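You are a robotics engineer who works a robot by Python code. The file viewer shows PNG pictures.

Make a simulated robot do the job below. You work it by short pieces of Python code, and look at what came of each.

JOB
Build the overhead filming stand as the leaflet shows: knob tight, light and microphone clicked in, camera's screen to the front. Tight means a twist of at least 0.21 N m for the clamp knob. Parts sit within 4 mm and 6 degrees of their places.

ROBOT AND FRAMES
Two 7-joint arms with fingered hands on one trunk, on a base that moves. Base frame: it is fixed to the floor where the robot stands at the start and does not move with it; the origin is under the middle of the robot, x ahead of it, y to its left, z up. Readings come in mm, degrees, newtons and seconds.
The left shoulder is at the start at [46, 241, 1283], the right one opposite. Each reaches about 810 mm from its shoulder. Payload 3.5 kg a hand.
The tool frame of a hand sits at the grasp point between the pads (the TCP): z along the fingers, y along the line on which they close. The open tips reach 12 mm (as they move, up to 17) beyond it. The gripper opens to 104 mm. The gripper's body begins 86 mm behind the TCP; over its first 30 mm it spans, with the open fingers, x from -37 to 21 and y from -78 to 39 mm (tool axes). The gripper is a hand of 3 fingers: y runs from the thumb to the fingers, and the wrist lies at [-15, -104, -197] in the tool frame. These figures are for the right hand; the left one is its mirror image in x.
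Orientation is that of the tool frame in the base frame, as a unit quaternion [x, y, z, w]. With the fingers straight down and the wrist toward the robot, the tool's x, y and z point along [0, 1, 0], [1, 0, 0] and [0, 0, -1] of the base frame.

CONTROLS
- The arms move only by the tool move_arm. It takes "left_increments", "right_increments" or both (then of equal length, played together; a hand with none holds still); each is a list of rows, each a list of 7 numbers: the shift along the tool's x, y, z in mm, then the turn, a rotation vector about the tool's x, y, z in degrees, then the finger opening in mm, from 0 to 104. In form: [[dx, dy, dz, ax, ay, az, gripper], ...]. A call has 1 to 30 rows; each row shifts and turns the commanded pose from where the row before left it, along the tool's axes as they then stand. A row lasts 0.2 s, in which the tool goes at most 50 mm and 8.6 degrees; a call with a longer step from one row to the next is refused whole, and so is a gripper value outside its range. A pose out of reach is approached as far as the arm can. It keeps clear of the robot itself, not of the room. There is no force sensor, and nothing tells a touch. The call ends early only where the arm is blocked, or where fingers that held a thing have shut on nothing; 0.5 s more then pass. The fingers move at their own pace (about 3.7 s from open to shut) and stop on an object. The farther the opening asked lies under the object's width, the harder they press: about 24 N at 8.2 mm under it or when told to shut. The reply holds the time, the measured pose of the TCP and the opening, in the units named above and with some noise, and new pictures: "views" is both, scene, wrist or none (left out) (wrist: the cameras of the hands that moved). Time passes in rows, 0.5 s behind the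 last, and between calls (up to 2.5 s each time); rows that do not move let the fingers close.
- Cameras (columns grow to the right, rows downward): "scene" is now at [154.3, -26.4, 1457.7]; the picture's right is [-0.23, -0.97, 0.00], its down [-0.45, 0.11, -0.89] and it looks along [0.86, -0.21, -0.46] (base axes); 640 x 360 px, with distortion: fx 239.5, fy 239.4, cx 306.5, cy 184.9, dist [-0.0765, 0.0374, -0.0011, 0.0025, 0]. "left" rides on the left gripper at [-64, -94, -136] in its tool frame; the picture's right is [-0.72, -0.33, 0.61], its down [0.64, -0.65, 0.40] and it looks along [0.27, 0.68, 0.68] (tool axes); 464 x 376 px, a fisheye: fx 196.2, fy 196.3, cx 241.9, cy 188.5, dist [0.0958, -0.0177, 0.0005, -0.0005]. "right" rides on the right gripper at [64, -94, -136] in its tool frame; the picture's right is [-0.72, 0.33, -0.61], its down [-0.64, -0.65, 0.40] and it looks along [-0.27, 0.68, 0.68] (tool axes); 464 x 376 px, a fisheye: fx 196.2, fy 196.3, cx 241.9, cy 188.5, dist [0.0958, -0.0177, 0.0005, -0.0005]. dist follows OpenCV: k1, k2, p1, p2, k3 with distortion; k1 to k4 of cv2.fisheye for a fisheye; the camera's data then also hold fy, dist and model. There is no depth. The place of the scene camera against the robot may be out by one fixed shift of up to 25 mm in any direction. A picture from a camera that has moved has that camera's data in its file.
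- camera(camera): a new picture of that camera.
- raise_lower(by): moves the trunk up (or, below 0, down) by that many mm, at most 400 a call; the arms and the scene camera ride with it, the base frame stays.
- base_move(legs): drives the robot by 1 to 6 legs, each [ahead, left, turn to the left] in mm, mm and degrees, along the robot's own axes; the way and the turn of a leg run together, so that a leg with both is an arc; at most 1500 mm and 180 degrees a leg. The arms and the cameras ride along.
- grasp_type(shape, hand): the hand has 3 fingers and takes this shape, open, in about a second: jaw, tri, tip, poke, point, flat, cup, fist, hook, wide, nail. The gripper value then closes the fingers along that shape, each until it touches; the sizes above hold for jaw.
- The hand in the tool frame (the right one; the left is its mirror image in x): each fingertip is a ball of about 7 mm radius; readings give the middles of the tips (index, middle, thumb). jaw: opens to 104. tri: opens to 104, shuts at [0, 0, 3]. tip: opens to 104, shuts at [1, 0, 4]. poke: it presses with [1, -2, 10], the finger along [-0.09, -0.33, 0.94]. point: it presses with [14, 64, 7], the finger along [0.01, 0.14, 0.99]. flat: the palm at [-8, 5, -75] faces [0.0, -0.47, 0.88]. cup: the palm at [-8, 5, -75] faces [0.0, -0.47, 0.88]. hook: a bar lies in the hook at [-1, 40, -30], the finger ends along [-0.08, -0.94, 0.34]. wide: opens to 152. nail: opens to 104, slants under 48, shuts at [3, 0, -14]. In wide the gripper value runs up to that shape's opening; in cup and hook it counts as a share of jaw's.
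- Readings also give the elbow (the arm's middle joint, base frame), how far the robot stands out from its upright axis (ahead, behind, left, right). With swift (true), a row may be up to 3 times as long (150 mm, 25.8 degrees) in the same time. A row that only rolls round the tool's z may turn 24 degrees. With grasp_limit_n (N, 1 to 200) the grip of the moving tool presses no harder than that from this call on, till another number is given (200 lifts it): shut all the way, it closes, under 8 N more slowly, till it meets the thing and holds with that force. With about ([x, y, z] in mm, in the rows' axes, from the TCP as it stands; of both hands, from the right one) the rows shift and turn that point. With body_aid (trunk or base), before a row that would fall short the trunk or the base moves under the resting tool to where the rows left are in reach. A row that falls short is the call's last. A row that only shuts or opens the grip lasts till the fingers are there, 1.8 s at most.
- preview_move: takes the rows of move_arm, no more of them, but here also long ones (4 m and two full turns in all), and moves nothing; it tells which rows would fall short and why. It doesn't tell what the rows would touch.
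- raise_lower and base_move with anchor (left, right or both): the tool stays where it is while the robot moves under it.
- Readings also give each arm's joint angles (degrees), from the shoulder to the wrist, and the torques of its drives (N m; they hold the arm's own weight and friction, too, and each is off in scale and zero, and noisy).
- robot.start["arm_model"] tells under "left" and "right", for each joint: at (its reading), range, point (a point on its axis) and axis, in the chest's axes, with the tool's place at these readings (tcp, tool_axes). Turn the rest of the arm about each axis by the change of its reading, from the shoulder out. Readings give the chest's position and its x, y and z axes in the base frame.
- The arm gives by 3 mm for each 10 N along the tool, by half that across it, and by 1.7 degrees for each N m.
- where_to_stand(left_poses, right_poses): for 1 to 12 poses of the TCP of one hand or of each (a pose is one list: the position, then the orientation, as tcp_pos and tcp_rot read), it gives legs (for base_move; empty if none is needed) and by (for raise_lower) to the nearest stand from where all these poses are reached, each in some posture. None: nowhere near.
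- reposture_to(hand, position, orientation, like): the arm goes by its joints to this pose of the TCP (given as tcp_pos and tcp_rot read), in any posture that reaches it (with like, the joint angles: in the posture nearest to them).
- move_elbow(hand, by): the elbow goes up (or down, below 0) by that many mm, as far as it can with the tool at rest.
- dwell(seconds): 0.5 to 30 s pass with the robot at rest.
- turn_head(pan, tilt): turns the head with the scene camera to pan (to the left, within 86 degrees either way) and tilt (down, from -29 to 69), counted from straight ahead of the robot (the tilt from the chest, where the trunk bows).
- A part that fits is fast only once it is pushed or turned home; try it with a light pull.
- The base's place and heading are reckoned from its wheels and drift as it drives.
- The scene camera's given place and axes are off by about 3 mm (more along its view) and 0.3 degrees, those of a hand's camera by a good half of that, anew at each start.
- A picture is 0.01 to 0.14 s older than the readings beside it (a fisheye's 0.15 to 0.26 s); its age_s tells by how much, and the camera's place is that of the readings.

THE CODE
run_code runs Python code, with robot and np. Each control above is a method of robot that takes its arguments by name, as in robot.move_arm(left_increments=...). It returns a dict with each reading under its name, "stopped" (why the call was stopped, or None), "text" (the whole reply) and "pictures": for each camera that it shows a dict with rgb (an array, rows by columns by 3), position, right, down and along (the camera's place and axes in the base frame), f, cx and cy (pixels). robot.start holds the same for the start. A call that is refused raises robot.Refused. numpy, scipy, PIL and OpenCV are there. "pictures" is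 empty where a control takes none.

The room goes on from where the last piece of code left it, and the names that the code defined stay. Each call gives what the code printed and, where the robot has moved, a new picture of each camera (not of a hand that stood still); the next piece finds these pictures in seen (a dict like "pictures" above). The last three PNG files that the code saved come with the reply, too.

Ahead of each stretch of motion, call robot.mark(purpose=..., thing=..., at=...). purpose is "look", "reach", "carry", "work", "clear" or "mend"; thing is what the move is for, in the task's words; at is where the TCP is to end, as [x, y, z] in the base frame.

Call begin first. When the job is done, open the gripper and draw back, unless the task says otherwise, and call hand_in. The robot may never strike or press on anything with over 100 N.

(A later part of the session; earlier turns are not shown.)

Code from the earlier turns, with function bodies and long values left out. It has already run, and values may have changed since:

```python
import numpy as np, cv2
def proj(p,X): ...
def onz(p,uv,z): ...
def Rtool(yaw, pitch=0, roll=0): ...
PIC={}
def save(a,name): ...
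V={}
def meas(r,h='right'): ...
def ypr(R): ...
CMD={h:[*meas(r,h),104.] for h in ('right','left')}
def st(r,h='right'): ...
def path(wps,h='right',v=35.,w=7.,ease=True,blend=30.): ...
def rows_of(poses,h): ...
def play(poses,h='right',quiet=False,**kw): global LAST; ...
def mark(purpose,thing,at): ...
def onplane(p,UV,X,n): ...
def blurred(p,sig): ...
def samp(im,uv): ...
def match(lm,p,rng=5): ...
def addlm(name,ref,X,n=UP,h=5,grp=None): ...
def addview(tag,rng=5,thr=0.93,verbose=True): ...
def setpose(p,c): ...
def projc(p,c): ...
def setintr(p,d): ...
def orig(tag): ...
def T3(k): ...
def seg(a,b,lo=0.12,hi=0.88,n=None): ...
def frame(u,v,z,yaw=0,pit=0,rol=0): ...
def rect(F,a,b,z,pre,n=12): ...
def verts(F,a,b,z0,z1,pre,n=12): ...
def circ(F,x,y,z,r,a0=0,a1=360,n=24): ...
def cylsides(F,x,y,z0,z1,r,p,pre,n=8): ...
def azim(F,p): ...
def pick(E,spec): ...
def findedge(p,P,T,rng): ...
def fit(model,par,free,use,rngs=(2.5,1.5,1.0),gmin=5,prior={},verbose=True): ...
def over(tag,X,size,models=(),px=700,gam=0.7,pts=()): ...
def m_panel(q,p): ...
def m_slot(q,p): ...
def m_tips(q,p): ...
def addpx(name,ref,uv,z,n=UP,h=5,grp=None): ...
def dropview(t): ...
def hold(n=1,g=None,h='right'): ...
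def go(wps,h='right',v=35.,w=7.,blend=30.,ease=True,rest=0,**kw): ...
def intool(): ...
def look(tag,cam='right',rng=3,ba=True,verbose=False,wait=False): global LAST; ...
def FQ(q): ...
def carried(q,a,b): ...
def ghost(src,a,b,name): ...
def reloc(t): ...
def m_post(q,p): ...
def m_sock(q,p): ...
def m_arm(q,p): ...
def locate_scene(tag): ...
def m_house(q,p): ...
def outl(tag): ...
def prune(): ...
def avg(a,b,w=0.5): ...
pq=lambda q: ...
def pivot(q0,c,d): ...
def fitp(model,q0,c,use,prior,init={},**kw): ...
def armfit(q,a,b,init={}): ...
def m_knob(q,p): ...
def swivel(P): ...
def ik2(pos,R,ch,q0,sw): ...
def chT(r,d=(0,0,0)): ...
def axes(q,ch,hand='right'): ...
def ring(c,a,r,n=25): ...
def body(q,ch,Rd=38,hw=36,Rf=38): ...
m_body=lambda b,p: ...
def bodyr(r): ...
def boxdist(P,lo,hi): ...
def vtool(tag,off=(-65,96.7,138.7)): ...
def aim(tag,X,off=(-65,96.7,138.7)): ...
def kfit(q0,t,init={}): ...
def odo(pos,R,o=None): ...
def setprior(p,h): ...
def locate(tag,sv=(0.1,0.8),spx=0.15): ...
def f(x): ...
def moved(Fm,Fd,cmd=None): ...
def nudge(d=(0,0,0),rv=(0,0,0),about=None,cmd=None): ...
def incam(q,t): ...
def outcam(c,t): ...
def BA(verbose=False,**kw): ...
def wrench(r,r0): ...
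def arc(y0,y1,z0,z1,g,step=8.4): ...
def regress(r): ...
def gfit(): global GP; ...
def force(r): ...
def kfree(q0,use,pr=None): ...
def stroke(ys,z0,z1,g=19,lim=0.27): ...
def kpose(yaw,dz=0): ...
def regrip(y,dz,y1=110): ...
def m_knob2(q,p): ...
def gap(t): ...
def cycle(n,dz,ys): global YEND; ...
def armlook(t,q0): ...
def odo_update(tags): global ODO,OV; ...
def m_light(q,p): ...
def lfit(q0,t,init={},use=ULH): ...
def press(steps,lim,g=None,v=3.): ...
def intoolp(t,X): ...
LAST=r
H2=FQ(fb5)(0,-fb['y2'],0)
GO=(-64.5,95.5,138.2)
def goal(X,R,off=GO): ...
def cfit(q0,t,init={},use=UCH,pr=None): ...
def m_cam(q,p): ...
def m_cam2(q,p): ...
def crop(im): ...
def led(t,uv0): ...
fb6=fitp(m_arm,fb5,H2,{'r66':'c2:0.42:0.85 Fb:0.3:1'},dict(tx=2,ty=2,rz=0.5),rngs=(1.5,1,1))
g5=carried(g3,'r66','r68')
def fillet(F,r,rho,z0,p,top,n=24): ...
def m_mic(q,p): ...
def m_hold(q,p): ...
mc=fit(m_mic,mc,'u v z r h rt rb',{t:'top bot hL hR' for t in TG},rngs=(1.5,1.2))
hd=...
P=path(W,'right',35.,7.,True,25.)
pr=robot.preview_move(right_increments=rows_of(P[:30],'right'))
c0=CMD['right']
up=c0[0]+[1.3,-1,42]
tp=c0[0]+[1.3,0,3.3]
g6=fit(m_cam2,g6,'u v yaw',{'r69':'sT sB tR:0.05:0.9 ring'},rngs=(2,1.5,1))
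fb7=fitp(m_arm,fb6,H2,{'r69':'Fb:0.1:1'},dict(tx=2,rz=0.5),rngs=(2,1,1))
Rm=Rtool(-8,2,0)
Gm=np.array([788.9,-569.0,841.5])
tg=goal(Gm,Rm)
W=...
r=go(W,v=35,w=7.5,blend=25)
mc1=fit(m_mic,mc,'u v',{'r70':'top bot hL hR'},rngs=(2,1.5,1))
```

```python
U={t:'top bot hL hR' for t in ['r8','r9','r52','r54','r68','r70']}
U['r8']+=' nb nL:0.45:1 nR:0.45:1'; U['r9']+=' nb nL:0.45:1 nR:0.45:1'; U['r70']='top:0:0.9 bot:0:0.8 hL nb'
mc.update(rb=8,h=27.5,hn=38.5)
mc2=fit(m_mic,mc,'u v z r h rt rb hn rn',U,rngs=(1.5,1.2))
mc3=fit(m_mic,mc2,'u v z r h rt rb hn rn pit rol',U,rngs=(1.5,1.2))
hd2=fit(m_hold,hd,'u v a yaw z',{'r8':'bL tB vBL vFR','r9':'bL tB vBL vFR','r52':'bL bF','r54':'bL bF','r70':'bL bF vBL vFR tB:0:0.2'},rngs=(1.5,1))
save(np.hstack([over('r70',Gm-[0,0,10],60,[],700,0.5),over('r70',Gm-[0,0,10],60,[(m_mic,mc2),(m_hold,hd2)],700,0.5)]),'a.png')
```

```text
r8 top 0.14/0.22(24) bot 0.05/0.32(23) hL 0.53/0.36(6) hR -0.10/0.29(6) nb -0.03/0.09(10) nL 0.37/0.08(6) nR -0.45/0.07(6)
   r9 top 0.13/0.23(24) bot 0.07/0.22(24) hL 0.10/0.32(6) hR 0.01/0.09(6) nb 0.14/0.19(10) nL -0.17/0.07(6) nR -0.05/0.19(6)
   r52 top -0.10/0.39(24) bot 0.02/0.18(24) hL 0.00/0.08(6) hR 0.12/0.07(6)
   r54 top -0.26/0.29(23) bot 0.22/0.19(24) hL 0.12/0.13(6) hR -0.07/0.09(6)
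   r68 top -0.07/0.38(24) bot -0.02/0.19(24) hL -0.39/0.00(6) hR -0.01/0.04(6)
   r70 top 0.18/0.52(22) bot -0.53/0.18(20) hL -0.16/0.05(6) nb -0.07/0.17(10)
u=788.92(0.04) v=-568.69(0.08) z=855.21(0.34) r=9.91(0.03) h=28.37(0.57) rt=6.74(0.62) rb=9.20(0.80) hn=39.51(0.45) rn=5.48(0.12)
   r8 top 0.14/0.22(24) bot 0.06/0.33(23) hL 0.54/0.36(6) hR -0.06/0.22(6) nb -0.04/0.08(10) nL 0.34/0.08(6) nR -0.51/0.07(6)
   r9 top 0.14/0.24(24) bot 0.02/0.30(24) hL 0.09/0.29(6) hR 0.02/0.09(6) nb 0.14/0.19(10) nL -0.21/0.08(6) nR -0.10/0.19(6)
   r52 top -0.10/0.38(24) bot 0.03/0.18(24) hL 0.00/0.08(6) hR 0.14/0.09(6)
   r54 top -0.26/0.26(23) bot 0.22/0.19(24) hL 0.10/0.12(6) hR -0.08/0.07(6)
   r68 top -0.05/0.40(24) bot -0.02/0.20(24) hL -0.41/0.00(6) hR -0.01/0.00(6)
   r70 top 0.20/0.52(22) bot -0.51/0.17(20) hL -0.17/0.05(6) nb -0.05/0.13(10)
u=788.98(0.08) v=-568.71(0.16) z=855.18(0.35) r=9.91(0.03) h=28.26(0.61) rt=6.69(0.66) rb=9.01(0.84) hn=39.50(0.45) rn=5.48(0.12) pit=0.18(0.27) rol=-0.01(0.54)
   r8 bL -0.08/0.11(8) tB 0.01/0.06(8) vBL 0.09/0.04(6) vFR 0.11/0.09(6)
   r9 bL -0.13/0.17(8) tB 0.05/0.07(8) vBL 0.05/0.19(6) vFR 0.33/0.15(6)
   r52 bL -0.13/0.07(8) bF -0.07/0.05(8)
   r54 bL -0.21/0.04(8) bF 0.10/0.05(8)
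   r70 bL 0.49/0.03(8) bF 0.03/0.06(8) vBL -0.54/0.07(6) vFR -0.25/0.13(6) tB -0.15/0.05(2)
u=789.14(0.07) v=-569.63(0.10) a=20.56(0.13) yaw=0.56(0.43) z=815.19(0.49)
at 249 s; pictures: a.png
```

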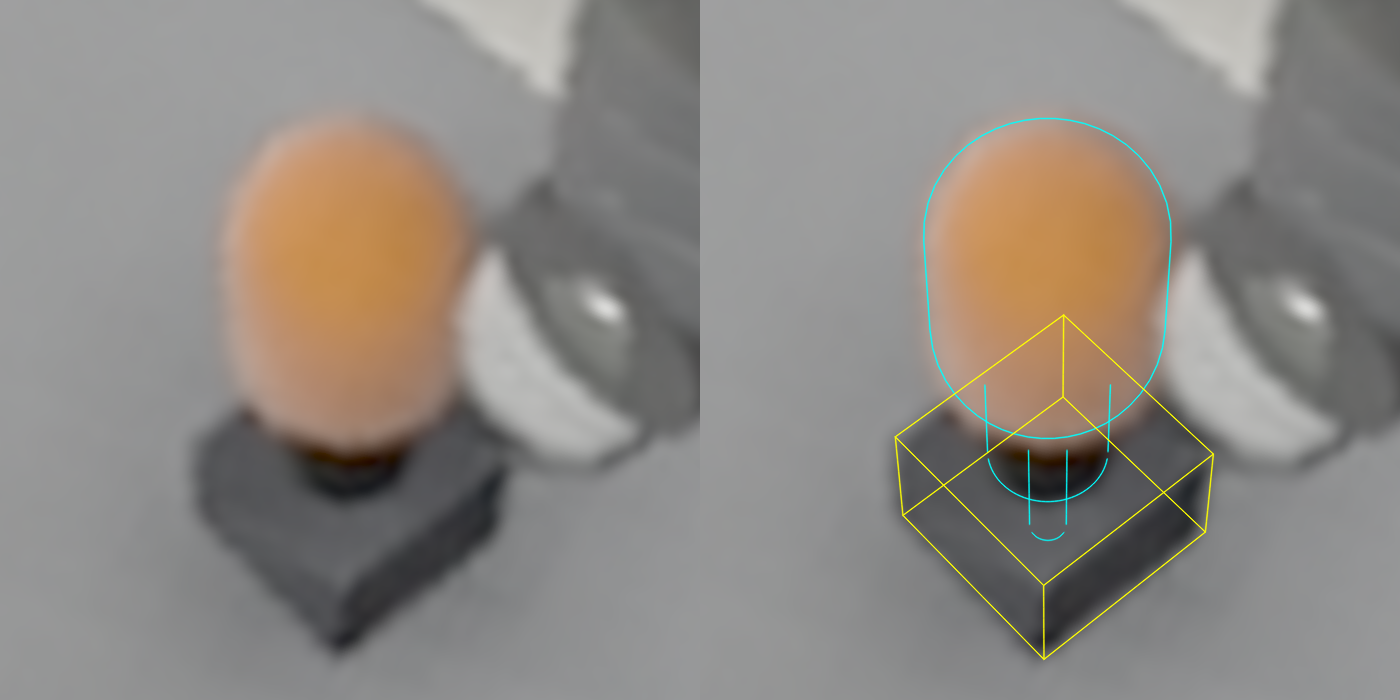

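```python
Gm=np.array([788.8,-568.7,842.0]); tg=aim('r70',Gm,GO); Rm=Rtool(-8,1.9,0.05)
mark('reach','microphone',tg)
r=go([(tg,Rm,32)],v=12)
p=look('r71',wait=True,ba=False); print(force(LAST))
mc4=fit(m_mic,mc2,'u v',{'r71':'top:0:0.8 bot:0:0.7 hL'},rngs=(2,1.5,1))
print(vtool('r71',GO)[0],ypr(vtool('r71',GO)[1]))
save(np.hstack([over('r71',Gm-[0,0,5],80,[],700,0.6),over('r71',Gm-[0,0,5],80,[(m_mic,mc4),(m_hold,hd2)],700,0.6)]),'a.png')
```

```text
stop: None t 250.7 tcp [ 787.7 -567.1  846.2] ypr [-7.9  2.3 -0.2] err [ 0.3 -1.8  2.3] open 31.2 tips [[4.8, 21.5, 4.5], [-10.8, 23.4, 3.2], [0.2, -22.6, 2.5]]
   q [10.4, 48.4, -17.3, 58.4, 64.6, -27.0, -13.5] tau [7.12, 12.92, 3.43, 2.09, 0.17, 0.54, 0.11] elbow [ 441. -480. 1168.] out [609.0, 240.0, 296.0, 595.0] chestz 1368.9
r71 10 rms 0.08 [ 0.02 -0.   -0.02 -0.97 -0.2  -0.79] ['gBL', 'gBR', 'matBL', 'matBR', 'lf22', 'lf23', 'lg0', 'lg1', 'lg2', 'lg3']
tcp [ 787.78 -567.03  846.3 ] cam in tool [  62.18  -94.7  -134.6 ]
[ 1.36 -0.27 -2.1  -0.01]
   r71 top 0.05/0.29(20) bot 0.01/0.24(17) hL 0.21/0.09(6)
u=788.64(0.10) v=-568.08(0.08)
[ 788.69 -568.89  842.61] [-7.65  2.23 -0.12]
at 251 s; pictures: scene, right, a.png
```

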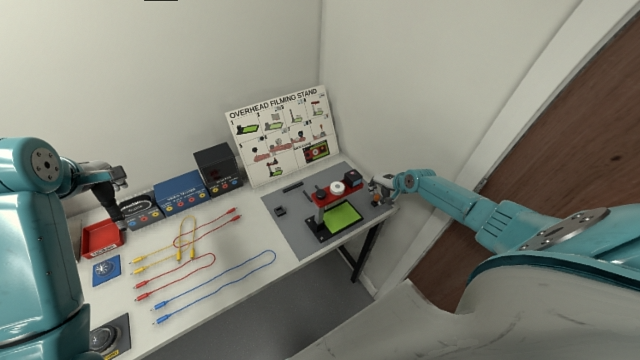

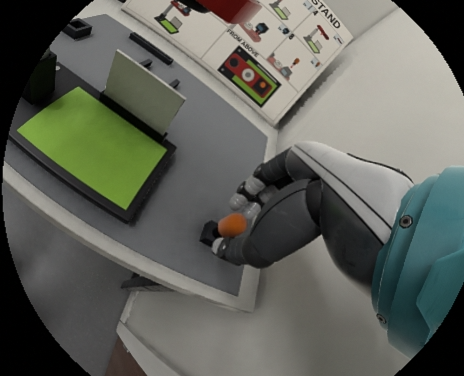

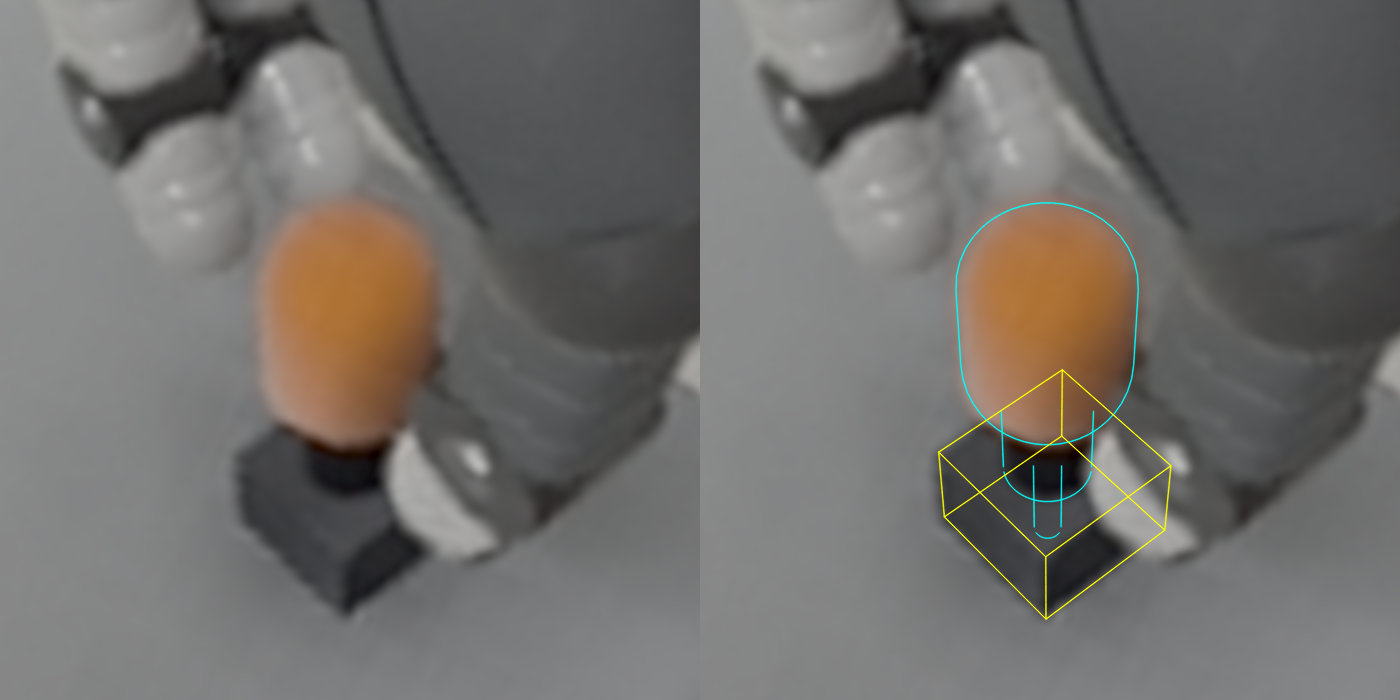

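```python
c0=CMD['right']; tp=c0[0]+[0.1,0.5,-0.3]
mark('reach','microphone',tp)
r=play([(tp,c0[1],26),(tp,c0[1],6),(tp,c0[1],6)]); print(force(r))
p=look('r72',wait=True,ba=False); print(force(LAST)); st(LAST,'right')
mc5=fit(m_mic,mc4,'u v',{'r72':'top:0:0.8 bot:0:0.5 hL'},rngs=(2,1.5,1))
save(np.hstack([over('r72',Gm-[0,0,5],80,[],700,0.6),over('r72',Gm-[0,0,5],80,[(m_mic,mc4),(m_hold,hd2)],700,0.6)]),'a.png')
```

```text
stop: None t 253.1 tcp [ 787.4 -567.1  846.2] ypr [-7.9  2.3 -0.2] err [-0.  -2.3  2.6] open 16.4 tips [[7.1, 13.2, 3.7], [-11.2, 14.6, 3.4], [-1.5, -11.9, 1.6]]
   q [10.4, 48.5, -17.3, 58.5, 64.5, -27.0, -13.5] tau [6.75, 13.43, 3.52, 2.08, 0.22, 0.59, 0.11] elbow [ 441. -480. 1168.] out [609.0, 240.0, 296.0, 595.0] chestz 1368.9
[ 1.09 -0.25 -1.97  0.03]
r72 10 rms 0.09 [ 0.02  0.   -0.   -1.1  -0.25 -0.84] ['gBL', 'gBR', 'matBL', 'matBR', 'lf22', 'lf23', 'lg0', 'lg1', 'lg2', 'lg3']
tcp [ 787.44 -567.13  846.2 ] cam in tool [  62.31  -94.69 -134.58]
[ 0.74  0.04 -1.34 -0.03]
stop: None t 253.6 tcp [ 787.4 -567.1  846.2] ypr [-7.9  2.3 -0.2] err [-0.  -2.3  2.6] open 15.7 tips [[7.1, 13.2, 3.7], [-10.7, 14.0, 3.6], [-1.5, -11.9, 1.6]]
   q [10.4, 48.5, -17.3, 58.5, 64.5, -27.0, -13.5] tau [7.08, 13.12, 3.52, 1.84, 0.22, 0.59, 0.03] elbow [ 441. -480. 1168.] out [609.0, 240.0, 296.0, 595.0] chestz 1368.9
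   r72 top -0.27/0.31(15) bot -0.36/0.28(12) hL 0.32/0.35(6)
u=791.24(0.16) v=-569.89(0.12)
at 254 s; pictures: scene, right, a.png
```

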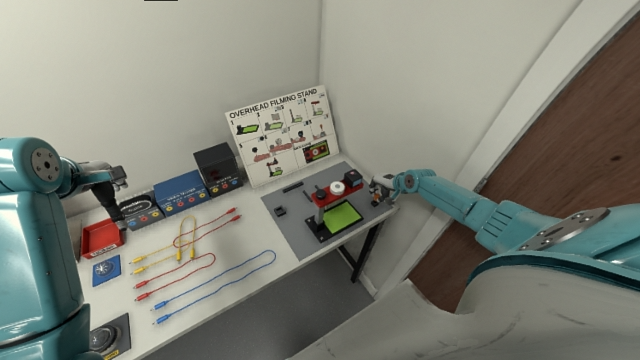

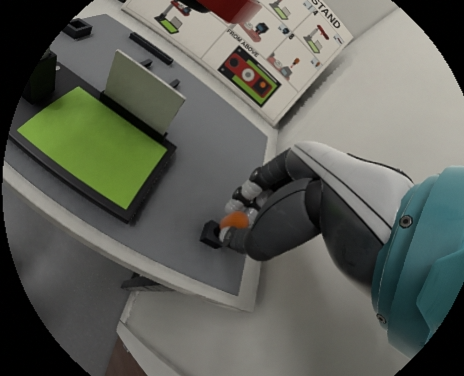

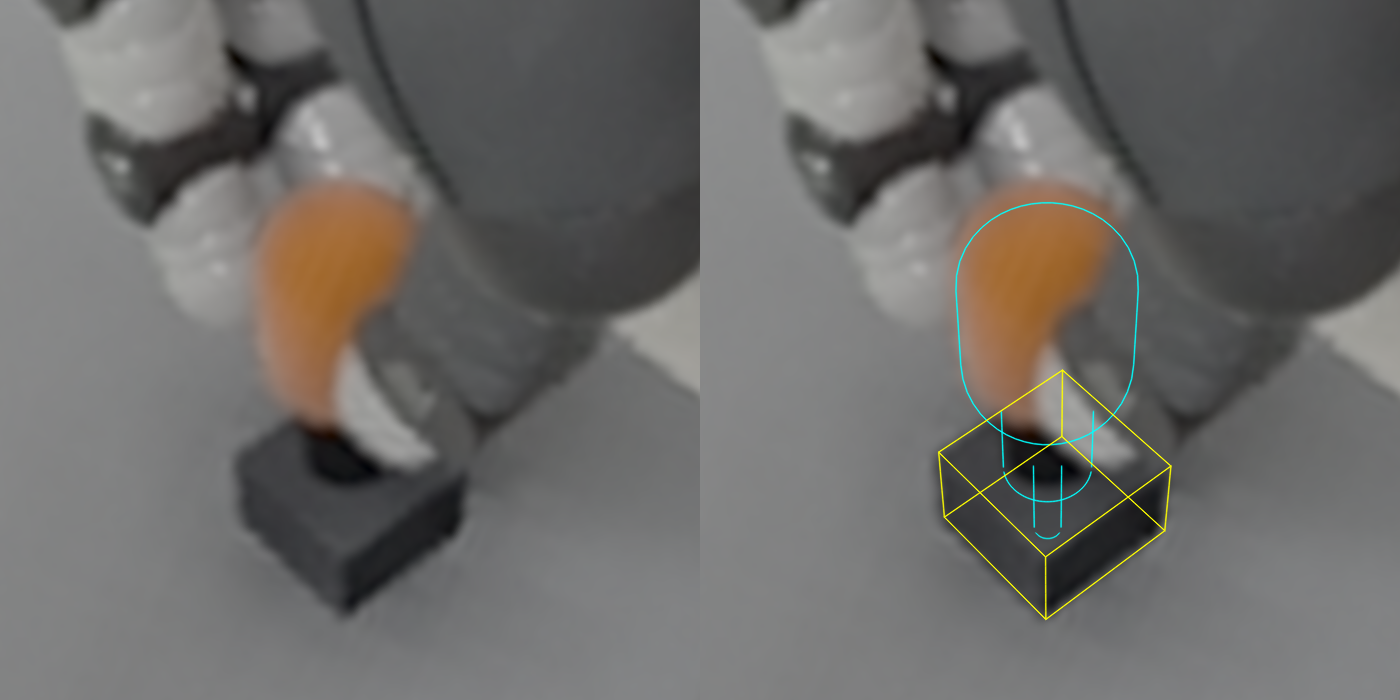

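```python
UM='top:0:0.8 bot:0:0.35 hL nb:0:0.7 nL:0.5:1'
print({k:proj(PIC['r71'],e[0])[[0,-1]].round(1).tolist() for k,e in m_mic(mc4,PIC['r71']).items()})
mk=dict(mc4); mk.update(u=788.7,v=-568.3)
mk=fit(m_mic,mk,'z r rt h hn rn',{'r71':'top:0.1:0.9 bot:0.3:1 hL hR nb nL:0.5:1 nR:0.5:1'},rngs=(1.5,1,1))
def showpts(tag,X,size,model,par,spec,px=700,gam=0.6,rng=1.0):
    im=over(tag,X,size,[(model,par)],px,gam); P,T,N=pick(model(par,PIC[tag]),spec)
    for q in proj(V[tag+'_'],P): cv2.circle(im,tuple(q.round().astype(int).tolist()),3,(255,0,255),-1)
    return im
save(np.hstack([showpts('r71',Gm-[0,0,8],50,m_mic,mk,UM),showpts('r72',Gm-[0,0,8],50,m_mic,mk,UM)]),'a.png')
```

```text
{'top': [[240.3, 233.4], [230.4, 213.3]], 'bot': [[222.5, 217.8], [231.8, 236.9]], 'hL': [[229.4, 213.9], [223.4, 217.3]], 'hR': [[239.2, 233.8], [232.8, 236.5]], 'nL': [[218.8, 225.1], [214.2, 227.6]], 'nR': [[223.7, 235.3], [218.9, 237.5]], 'nb': [[213.0, 228.3], [216.4, 238.1]], 'pL': [[214.4, 231.6], [209.2, 234.2]], 'pR': [[215.9, 234.8], [210.7, 237.2]], 'pb': [[207.9, 235.1], [208.5, 237.3]]}
   r71 top -0.03/0.31(20) bot 0.03/0.29(12) hL 0.17/0.13(6) hR 0.14/0.51(6) nb 0.03/0.18(10) nL 0.01/0.30(5) nR 0.19/0.23(5)
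z=858.12(1.20) r=10.06(0.11) rt=12.20(1.92) h=31.18(1.17) hn=41.80(1.23) rn=5.60(0.12)
at 254 s; pictures: a.png
```

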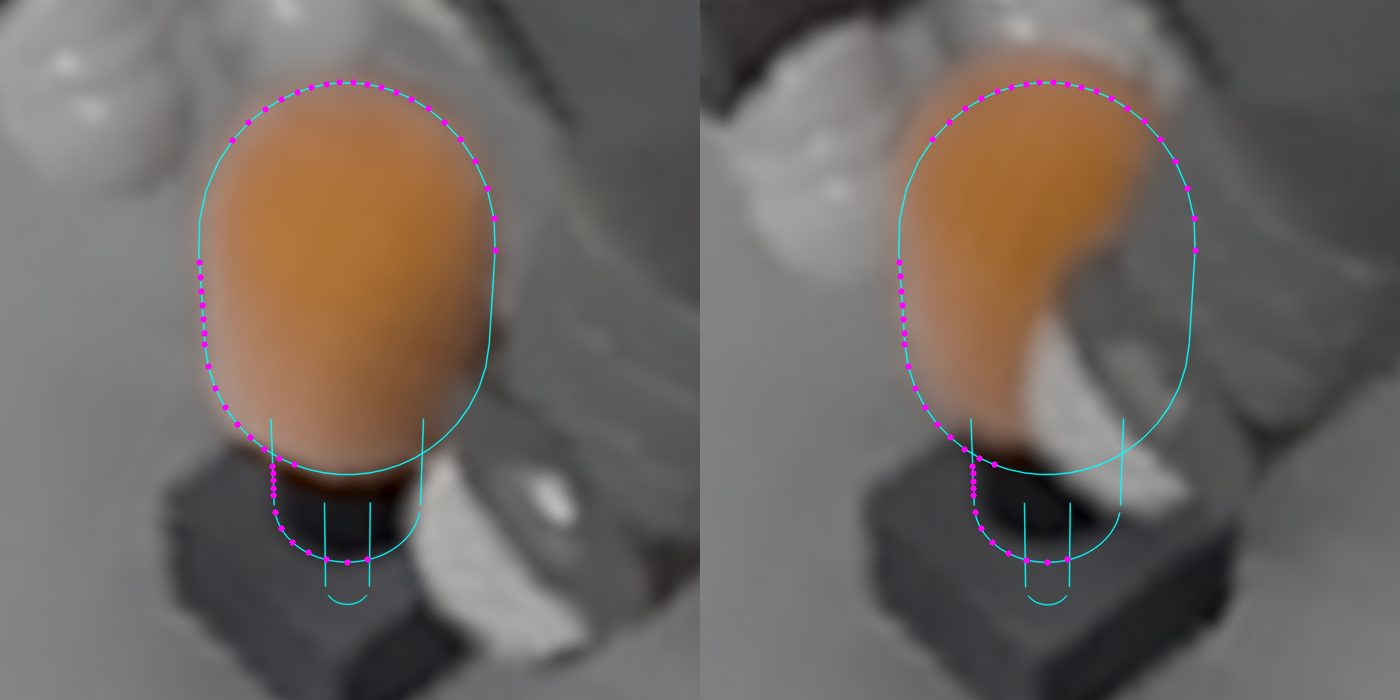

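```python
c0=CMD['right']
mark('carry','microphone',[813,-443,1052])
r=go([(c0[0]+[-0.7,0,5],c0[1],None)],v=5,ease=False,quiet=True); print(force(r),meas(r)[0])
r=go([(c0[0]+[-0.3,0,18],c0[1],None),(c0[0]+[0,2,45],c0[1],None)],v=12,blend=5); print(force(r))
p=look('r73',wait=True,ba=False); print(force(LAST)); st(LAST,'right')
m73=carried(mc4,'r72','r73'); Xc=FQ(m73)(0,0,-25)
save(np.hstack([over('r73',Xc,70,[],700,0.6),over('r73',Xc,70,[(m_mic,m73),(m_hold,hd2)],700,0.6)]),'a.png')
```

```text
[ 1.26 -0.31 -1.97 -0.07] [ 787.41 -567.54  850.1 ]
stop: None t 255.8 tcp [ 788.8 -563.1  890.5] ypr [-7.9  1.8  0. ] err [ 1.3 -0.2  1.9] open 15.7 tips [[5.6, 14.5, 4.3], [-10.7, 14.0, 3.6], [0.1, -12.0, 1.9]]
   q [5.9, 53.9, -14.0, 70.3, 58.5, -32.6, -1.5] tau [6.9, 14.09, 3.75, 1.8, 0.24, 0.48, 0.01] elbow [ 425. -497. 1188.] out [609.0, 240.0, 296.0, 587.0] chestz 1368.9
[ 1.15 -0.35 -0.9  -0.06]
r73 9 rms 0.15 [-0.01  0.02 -0.   -0.35  0.54 -1.3 ] ['gBL', 'gBR', 'gFL', 'matBR', 'lg0', 'lg1', 'lg2', 'lg3', 'lg4']
tcp [ 788.62 -562.68  890.3 ] cam in tool [  61.    -95.43 -134.73]
[ 0.44 -0.14 -0.7  -0.06]
stop: None t 256.3 tcp [ 788.6 -562.7  890.3] ypr [-7.9  1.8  0. ] err [1.1 0.1 1.7] open 15.7 tips [[5.6, 14.5, 4.3], [-10.7, 14.0, 3.6], [0.1, -12.0, 1.9]]
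   q [5.8, 53.9, -14.0, 70.4, 58.4, -32.6, -1.5] tau [6.46, 13.55, 4.01, 1.91, 0.2, 0.6, 0.01] elbow [ 424. -501. 1187.] out [609.0, 240.0, 296.0, 586.0] chestz 1368.9
at 256 s; pictures: scene, right, a.png
```

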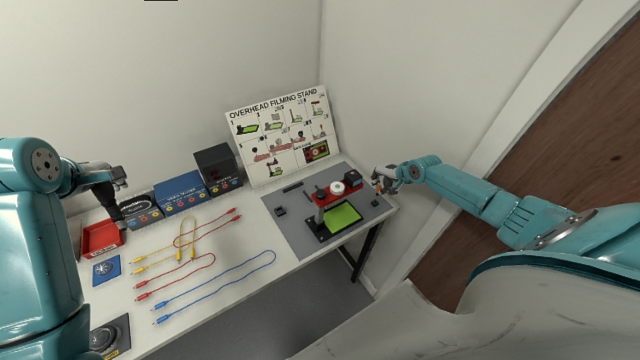

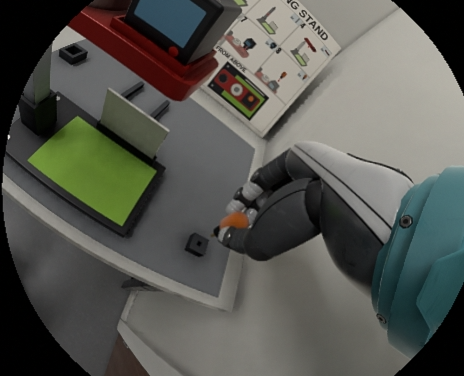

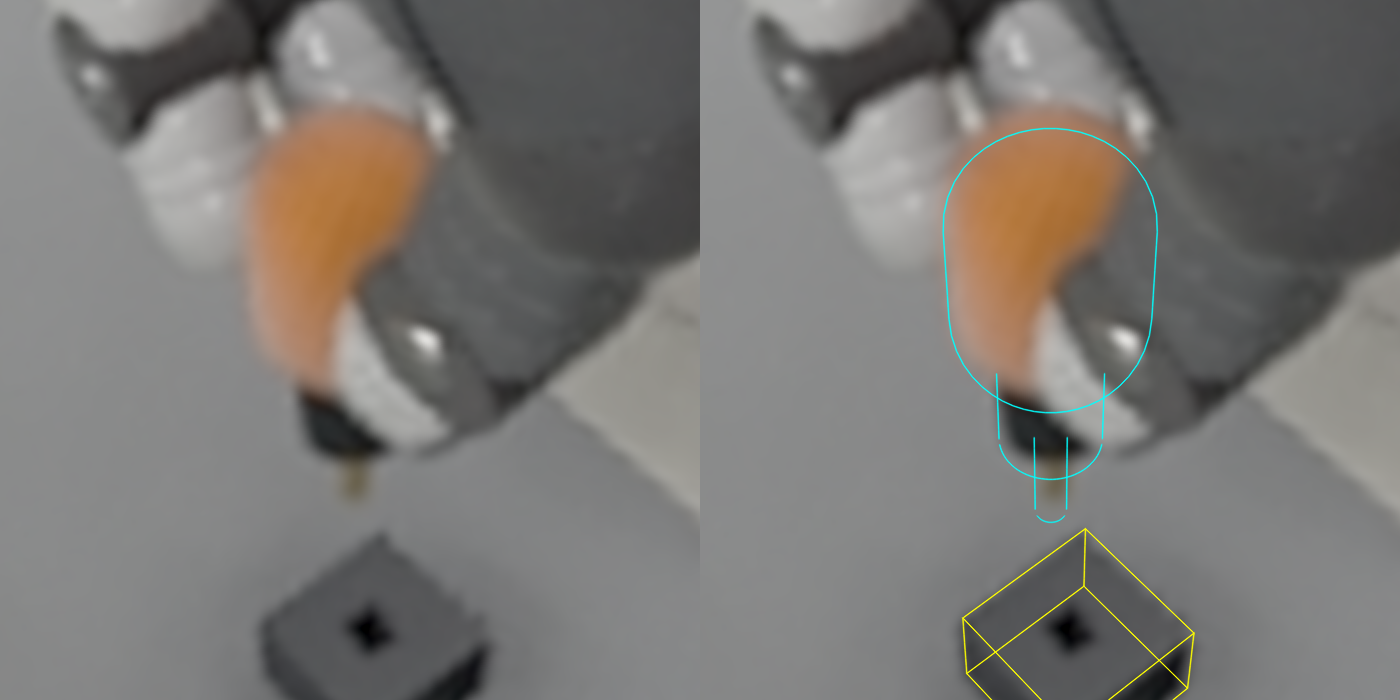

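```python
def chroma(t):
    p={k:v for k,v in PIC[t].items() if k!='_sp'}; im=np.asarray(p['rgb'],np.float32); c=im[...,0]-im[...,2]; p['rgb']=np.stack([c+60]*3,-1); PIC[t+'c']=p; return t+'c'
for t in ['r8','r9','r52','r54','r68','r70','r71','r72','r73']: chroma(t)
U={t+'c':'top bot hL hR' for t in ['r8','r9','r52','r54','r68']}; U['r70c']='top:0.1:1 bot:0:0.8 hL'; U['r71c']='top:0.1:1 bot:0:0.6 hL'
md=fit(m_mic,mc2,'u v z r h rt rb',U,rngs=(1.5,1.2))
UH='top:0.3:1 bot:0:0.4 hL'
md1=fit(m_mic,md,'u v r h',{'r71c':UH},rngs=(1.5,1.2),prior=dict(r=.1,u=.4,v=.4))
md1['rn']=5.0
md1=fit(m_mic,md1,'hn',{'r71':'nb:0.3:0.7'},rngs=(1.5,1.2))
for t in ['r72','r73']:
    q0=carried(md1,'r71',t)
    q=fitp(m_mic,q0,FQ(q0)(0,0,-13),{t+'c':UH,t:'nb:0.3:0.7'+(' pL:0.5:1 pR:0.5:1' if t=='r73' else '')},dict(rx=5,ry=5,tx=3,ty=3,tz=0.5),dict(tx=1.8,ty=-.5,ry=1.5,tz=.4),rngs=(2,1.5,1.2)); pq(q); print(FQ(q)(0,0,-q['hn']),FQ(q)(0,0,-q['H']))
mh=q
hole=fit(lambda q,p:rect(FQ(q),q['a'],q['a'],0,'t',4),{**hd2,'a':4.2},'u v a',{'r73':'tF tB tL tR'},rngs=(1.5,1))
save(np.hstack([over('r71c',Gm-[0,0,10],60,[(m_mic,md1)],460,1),over('r73c',Xc,60,[(m_mic,mh)],460,1),over('r73',Xc,60,[(m_mic,mh)],460,0.6)]),'a.png')
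save(np.hstack([over('r73',FQ(mh)(0,0,-45),25,[],600,0.8),over('r73',FQ(mh)(0,0,-45),25,[(m_mic,mh)],600,0.8)]),'b.png')
```

```text
r8c top 0.07/0.21(24) bot 0.06/0.09(24) hL 0.16/0.13(6) hR 0.04/0.05(6)
   r9c top 0.12/0.19(24) bot 0.17/0.10(24) hL 0.14/0.07(6) hR -0.19/0.09(6)
   r52c top -0.39/0.32(24) bot -0.08/0.19(24) hL -0.12/0.07(6) hR 0.30/0.09(6)
   r54c top -0.46/0.36(24) bot 0.18/0.16(24) hL -0.09/0.12(6) hR 0.04/0.05(6)
   r68c top 0.05/0.29(24) bot 0.62/0.35(23) hL -0.35/0.05(6) hR -0.46/0.05(6)
   r70c top 0.42/0.13(22) bot -0.35/0.22(20) hL -0.08/0.04(6)
   r71c top 0.29/0.16(22) bot -0.45/0.15(15) hL -0.19/0.06(6)
u=788.94(0.04) v=-568.76(0.08) z=854.28(0.34) r=9.50(0.04) h=26.52(0.57) rt=5.53(0.65) rb=6.86(0.75)
   r71c top 0.09/0.22(17) bot -0.04/0.11(10) hL -0.11/0.07(6)
u=788.74(0.16) v=-568.54(0.11) r=9.49(0.09) h=26.90(0.37)
   r71 nb 0.00/0.07(4)
hn=39.06(0.28)
   r72c top 0.06/0.17(17) bot 0.06/0.11(10) hL -0.16/0.05(6)
   r72 nb -0.04/0.04(4)
rx=1.63(0.74) ry=2.64(0.74) tx=2.70(0.39) ty=-1.37(0.28) tz=0.36(0.47)
{'u': 791.71, 'v': -570.26, 'z': 854.5, 'yaw': 0.02, 'pit': 2.64, 'rol': 1.64}
[ 789.91 -569.14  815.49] [ 789.27 -568.75  801.58]
   r73c top 0.04/0.17(17) bot -0.03/0.17(10) hL -0.15/0.07(6)
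   r73 nb -0.02/0.08(4) pL 0.38/0.21(4) pR -0.20/0.15(4)
rx=0.58(0.45) ry=1.44(0.54) tx=1.93(0.38) ty=-1.20(0.28) tz=0.50(0.48)
{'u': 791.04, 'v': -566.72, 'z': 898.93, 'yaw': -0.01, 'pit': 1.85, 'rol': 0.82}
[ 789.77 -566.16  859.9 ] [ 789.32 -565.96  845.97]
Traceback (most recent call last):
  File "code113", line 14, in <module>
    hole=fit(lambda q,p:rect(FQ(q),q['a'],q['a'],0,'t',4),{**hd2,'a':4.2},'u v a',{'r73':'tF tB tL tR'},rngs=(1.5,1))
  File "code17", line 55, in fit
    sol=least_squares(f,[par[k] for k in free],loss='soft_l1',diff_step=None,x_scale=1.0); par.update(zip(free,sol.x))
  File "code17", line 51, in f
    P,T,N=pick(model(q,PIC[v]),spec); uv,n,g,_=D[v]; d=((proj(PIC[v],P)-uv)*n).sum(1); ok=g>gmin
                                                         ~~~~~~~~~~~~~~^~~
ValueError: operands could not be broadcast together with shapes (16,2) (14,2)
at 256 s; pictures: none, as the robot has not moved
```

```python
def blob(t,uv0,fn,R=4):
    im=np.asarray(PIC[t]['rgb'],float); uv=np.array(uv0,float)
    for _ in range(3):
        x,y=np.round(uv).astype(int); w=im[y-R:y+R+1,x-R:x+R+1]; s=np.clip(fn(w),0,None); Y,Xx=np.mgrid[y-R:y+R+1,x-R:x+R+1]; uv=np.array([(s*Xx).sum(),(s*Y).sum()])/s.sum()
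    return uv
uvh=blob('r73',proj(PIC['r73'],[789,-569,815.3])[0],lambda w:np.median(w.mean(2))*0.8-w.mean(2))
print(uvh)
save(np.hstack([over('r71c',Gm-[0,0,10],60,[(m_mic,md1)],460,1),over('r73c',Xc,60,[(m_mic,mh)],460,1),over('r73',Xc,60,[(m_mic,mh)],460,0.6)]),'a.png')
save(np.hstack([over('r73',FQ(mh)(0,0,-45),25,[],600,0.8),over('r73',FQ(mh)(0,0,-45),25,[(m_mic,mh)],600,0.8)]),'b.png')
```

```text
[198.69 243.11]
at 256 s; pictures: a.png, b.png
```

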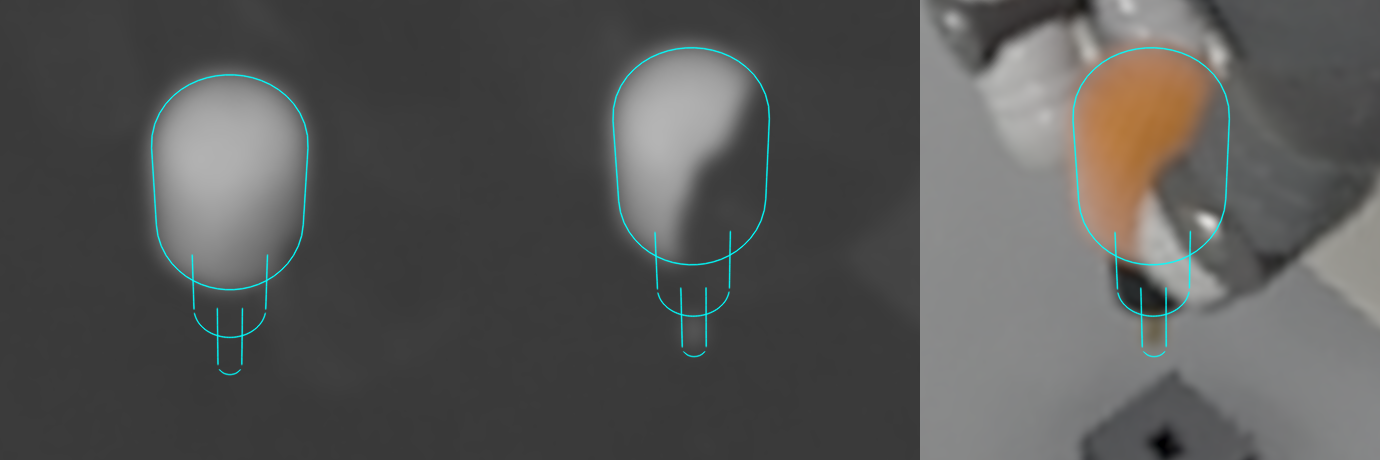

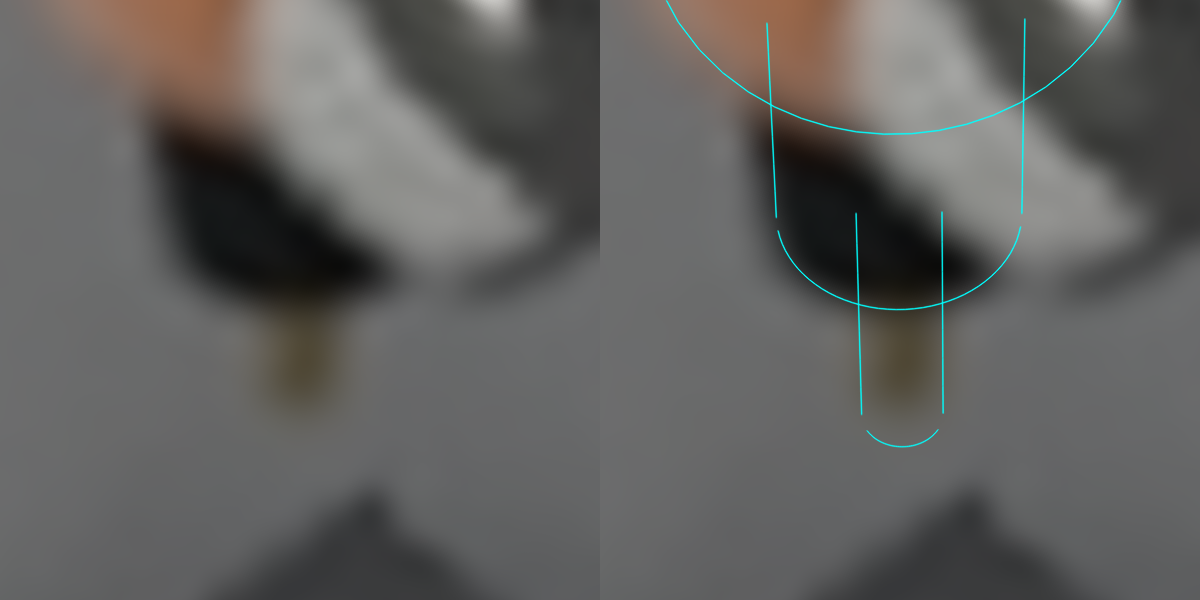

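```python
print(onz(PIC['r73'],uvh,815.3))
mh['H']=52.; mh['rp']=1.6
tip=FQ(mh)(0,0,-52); J0=FQ(g6)(g6['jx'],g6['jy'],0); print(tip,J0)
Fm=frame(*tip,0,2.0,0.9); Fd=frame(J0[0],J0[1],J0[2]+10,-0.3,0,0.3)
tp,R=moved(Fm,Fd); print(tp,ypr(R))
mark('carry','microphone',tp)
W=[(np.array([797,-538,1020.]),R,None),(np.array([805,-505,tp[2]+16]),R,None),(tp+[0,-6,12],R,None),(tp,R,None)]
P=path(W,'right',30.,7.,True,18.)
print(np.array([q[0] for q in P]))
pr=robot.preview_move(right_increments=rows_of(P,'right')); print(pr['text'])
```

```text
[ 789.18 -568.34  815.3 ]
[ 789.35 -565.97  846.97] [ 814.97 -445.67 1008.2 ]
[ 811.66 -442.07 1059.72] [-8.27  3.96 -0.27]
[[ 788.44 -560.32  901.81]
 [ 790.36 -555.32  928.3 ]
 [ 792.28 -550.32  954.78]
 [ 794.2  -545.31  981.27]
 [ 796.15 -540.08 1007.66]
 [ 798.8  -530.53 1032.36]
 [ 802.09 -516.99 1055.48]
 [ 805.36 -500.   1072.23]
 [ 808.52 -474.94 1073.61]
 [ 811.22 -450.18 1068.66]
 [ 811.66 -442.07 1059.72]]
every row is in reach
right fingertips at the last pose, as now bent (base frame): [[920.0, -172.0, 1058.0], [922.0, -189.0, 1059.0], [895.0, -182.0, 1058.0]]
at 256 s; pictures: scene
```

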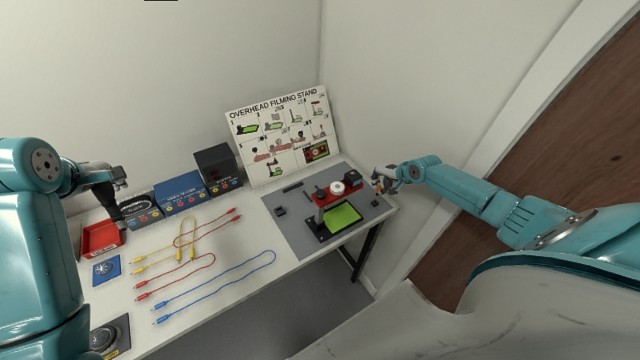

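```python
r=play(P); print(force(r))
p=look('r74',wait=True,ba=False); print(force(LAST)); st(LAST,'right'); chroma('r74')
def m_ring(q,p): return {'ring':circ(frame(q['u'],q['v'],q['z']),0,0,0,q['r'],n=24),'hole':circ(frame(q['u'],q['v'],q['z']),0,0,0,q['rh'],n=12)}
jk=dict(u=J0[0],v=J0[1],z=J0[2],r=4.15,rh=1.9)
m74=carried(mh,'r73','r74'); pq(m74); print('tip',FQ(m74)(0,0,-52))
save(np.hstack([over('r74',J0+[0,0,20],90,[],700,0.7),over('r74',J0+[0,0,20],90,[(m_mic,m74),(m_ring,jk),(m_cam2,g6)],700,0.7)]),'a.png')
save(np.hstack([over('r74',J0+[0,0,8],30,[],600,0.7),over('r74',J0+[0,0,8],30,[(m_mic,m74),(m_ring,jk)],600,0.7)]),'b.png')
```

```text
stop: None t 259.0 tcp [ 810.3 -441.6 1061.7] ypr [-8.5  3.9 -0.5] err [-1.3  0.4  2. ] open 15.8 tips [[5.5, 14.1, 4.4], [-11.1, 14.6, 2.8], [0.1, -12.0, 1.9]]
   q [8.4, 62.1, -10.2, 111.6, 39.9, -63.3, 35.9] tau [6.65, 12.3, 4.9, 1.73, 0.0, 0.62, -0.01] elbow [ 428. -527. 1228.] out [609.0, 240.0, 296.0, 579.0] chestz 1369.4
[-0.11 -0.07  0.06 -0.09]
r74 42 rms 0.08 [ 0.08 -0.03 -0.02 -1.   -0.61  0.73] 
tcp [ 810.32 -441.94 1061.7 ] cam in tool [  62.18  -93.1  -133.98]
[ 0.07 -0.05  0.04 -0.01]
stop: None t 259.5 tcp [ 810.3 -441.9 1061.7] ypr [-8.5  4.  -0.4] err [-1.3  0.1  2. ] open 15.8 tips [[5.5, 14.1, 4.4], [-11.1, 14.6, 2.8], [0.1, -12.0, 1.9]]
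   q [8.4, 62.1, -10.1, 111.5, 40.0, -63.2, 35.9] tau [6.96, 12.2, 4.75, 1.84, -0.06, 0.54, 0.06] elbow [ 427. -525. 1228.] out [609.0, 240.0, 296.0, 580.0] chestz 1369.4
{'u': 815.01, 'v': -445.02, 'z': 1069.91, 'yaw': -0.62, 'pit': -0.25, 'rol': 0.13}
tip [ 815.24 -444.91 1017.91]
at 260 s; pictures: scene, right, a.png, b.png
```

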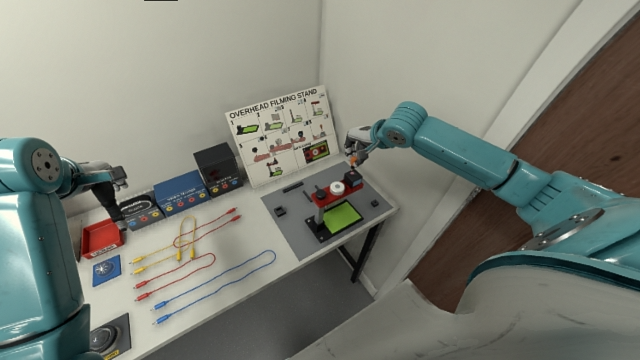

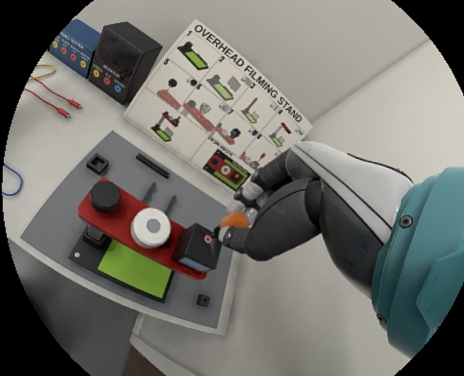

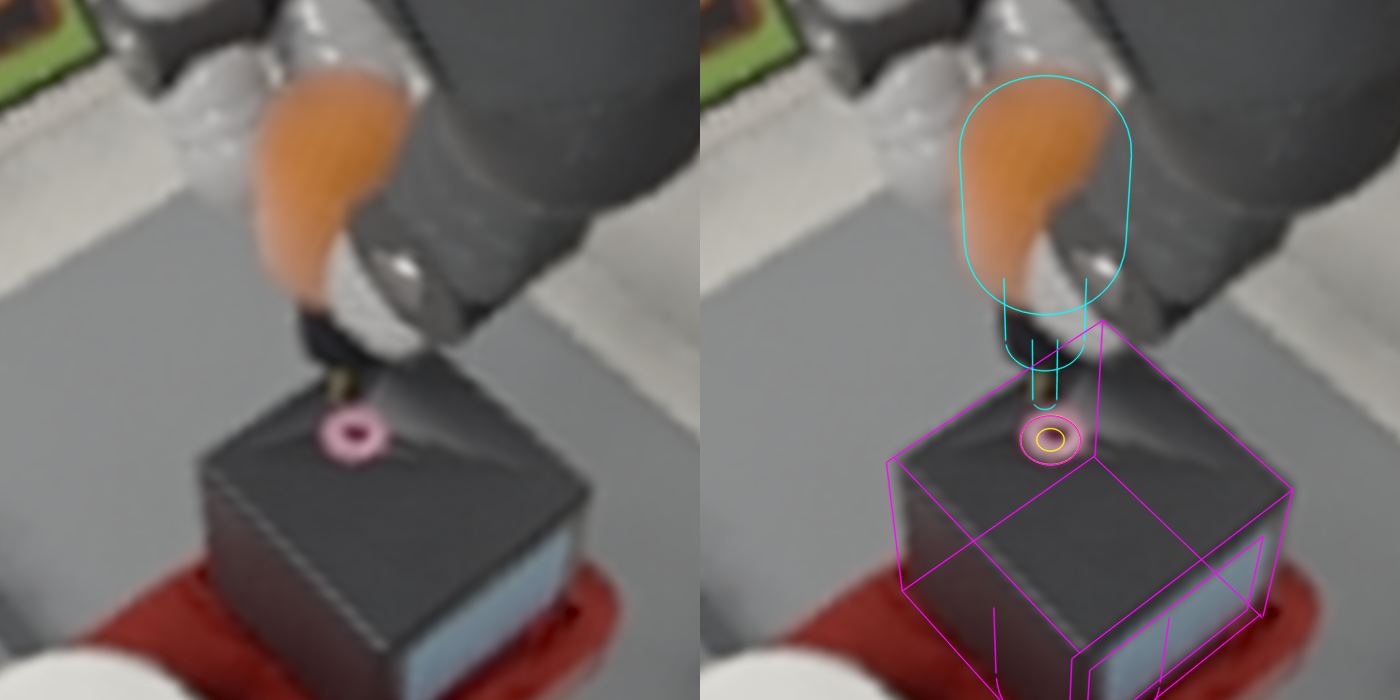

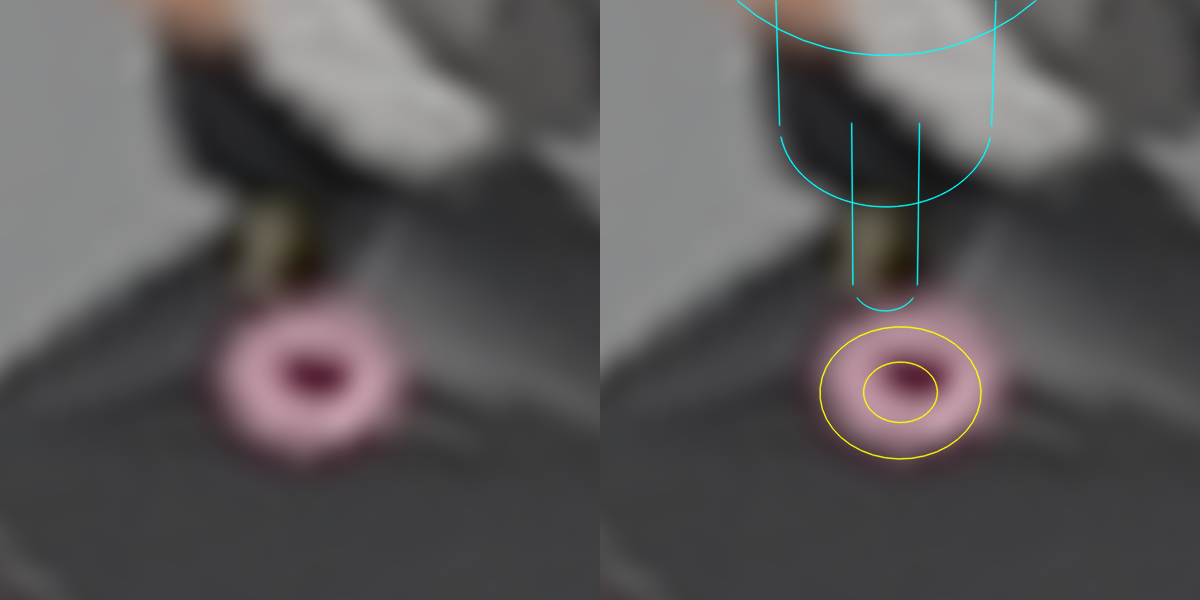

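```python
j1=fit(m_ring,jk,'u v z r',{'r69':'ring','r74':'ring'},rngs=(1.5,1,1))
j2=fit(m_ring,j1,'u v r',{'r74':'ring'},rngs=(1,1))
j3=fit(m_ring,j1,'u v rh',{'r74':'hole'},rngs=(1,1))
q=fitp(m_mic,m74,FQ(m74)(0,0,-13),{'r74c':UH},dict(tx=1,ty=1),rngs=(1.5,1.2))
def crop2(t): 
    im=np.asarray(PIC[t]['rgb']); return cv2.resize((255*(np.clip(im[208:248,200:252],0,255)/255.)**0.7).astype(np.uint8),None,fx=12,fy=12,interpolation=cv2.INTER_CUBIC)
A,B=crop2('r73'),crop2('r74'); save(np.vstack([np.hstack([A,B]),np.hstack([np.clip(128+2*(A.astype(int)-B),0,255).astype(np.uint8),A//2+B//2])]),'a.png')
for t,m in (('r73',mh),('r74',m74)): fit(m_mic,m,'rn',{t:'nL:0.4:1 nb:0:0.2'},rngs=(1.5,1))
def m_box(q,p):
    F=FQ(q); return {**rect(F,q['a']-q['c'],q['b']-q['c'],0,'t'),**verts(F,q['a']-q['d'],q['b']-q['d'],-2,-q['h']+6,'v'),'ring':circ(F,q['jx'],q['jy'],q['jz'],q['jr'],n=16)}
bx=dict(u=807.3,v=-446.3,z=1008.5,yaw=0.1,pit=0,rol=0.8,a=38,b=38,c=1,d=1,h=36,jx=8,jy=0,jz=0,jr=4.2)
bx=fit(m_box,bx,'u v z yaw a b d jx jy jz jr',{'r69':'tL:0.7:1 tB:0:0.5 tR:0:0.7 tF vFR ring','r74':'tB:0:0.5 tR:0:0.7 tL vBL vFR ring'},rngs=(2,1.5,1),prior=dict(jz=0.5,jy=0.3))
save(np.hstack([over('r69',J0-[8,0,10],70,[(m_box,bx)],600,0.6),over('r74',J0-[8,0,10],70,[(m_box,bx)],600,0.6)]),'b.png')
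```

```text
r69 ring 0.03/0.22(24)
   r74 ring -0.05/0.20(24)
u=814.63(0.11) v=-446.31(0.09) z=1009.20(0.16) r=4.10(0.06)
   r74 ring -0.00/0.09(24)
u=814.93(0.11) v=-446.35(0.11) r=4.16(0.08)
   r74 hole 0.01/0.11(12)
u=814.68(0.16) v=-446.46(0.16) rh=1.47(0.11)
   r74c top 0.06/0.15(17) bot 0.05/0.19(10) hL -0.17/0.05(6)
tx=0.59(0.11) ty=-0.18(0.09)
   r73 nL -0.10/0.16(6) nb 0.50/0.00(2)
rn=5.79(0.15)
   r74 nL -0.09/0.09(6) nb 0.47/0.00(2)
rn=5.82(0.13)
   r69 tL -1.13/0.00(1) tB -0.06/0.07(6) tR 0.01/0.27(9) tF 0.04/0.12(12) vFR -0.26/0.12(4) ring 0.04/0.21(16)
   r74 tB 0.08/0.10(6) tR -0.06/0.17(9) tL 0.06/0.11(12) vBL -0.04/0.25(12) vFR -0.00/0.28(7) ring -0.06/0.21(16)
u=806.17(0.09) v=-445.95(0.07) z=1009.75(0.18) yaw=-0.30(0.31) a=38.78(0.17) b=39.44(0.16) d=0.91(0.19) jx=8.47(0.16) jy=-0.30(0.14) jz=-0.53(0.26) jr=4.10(0.08)
at 260 s; pictures: a.png, b.png
```

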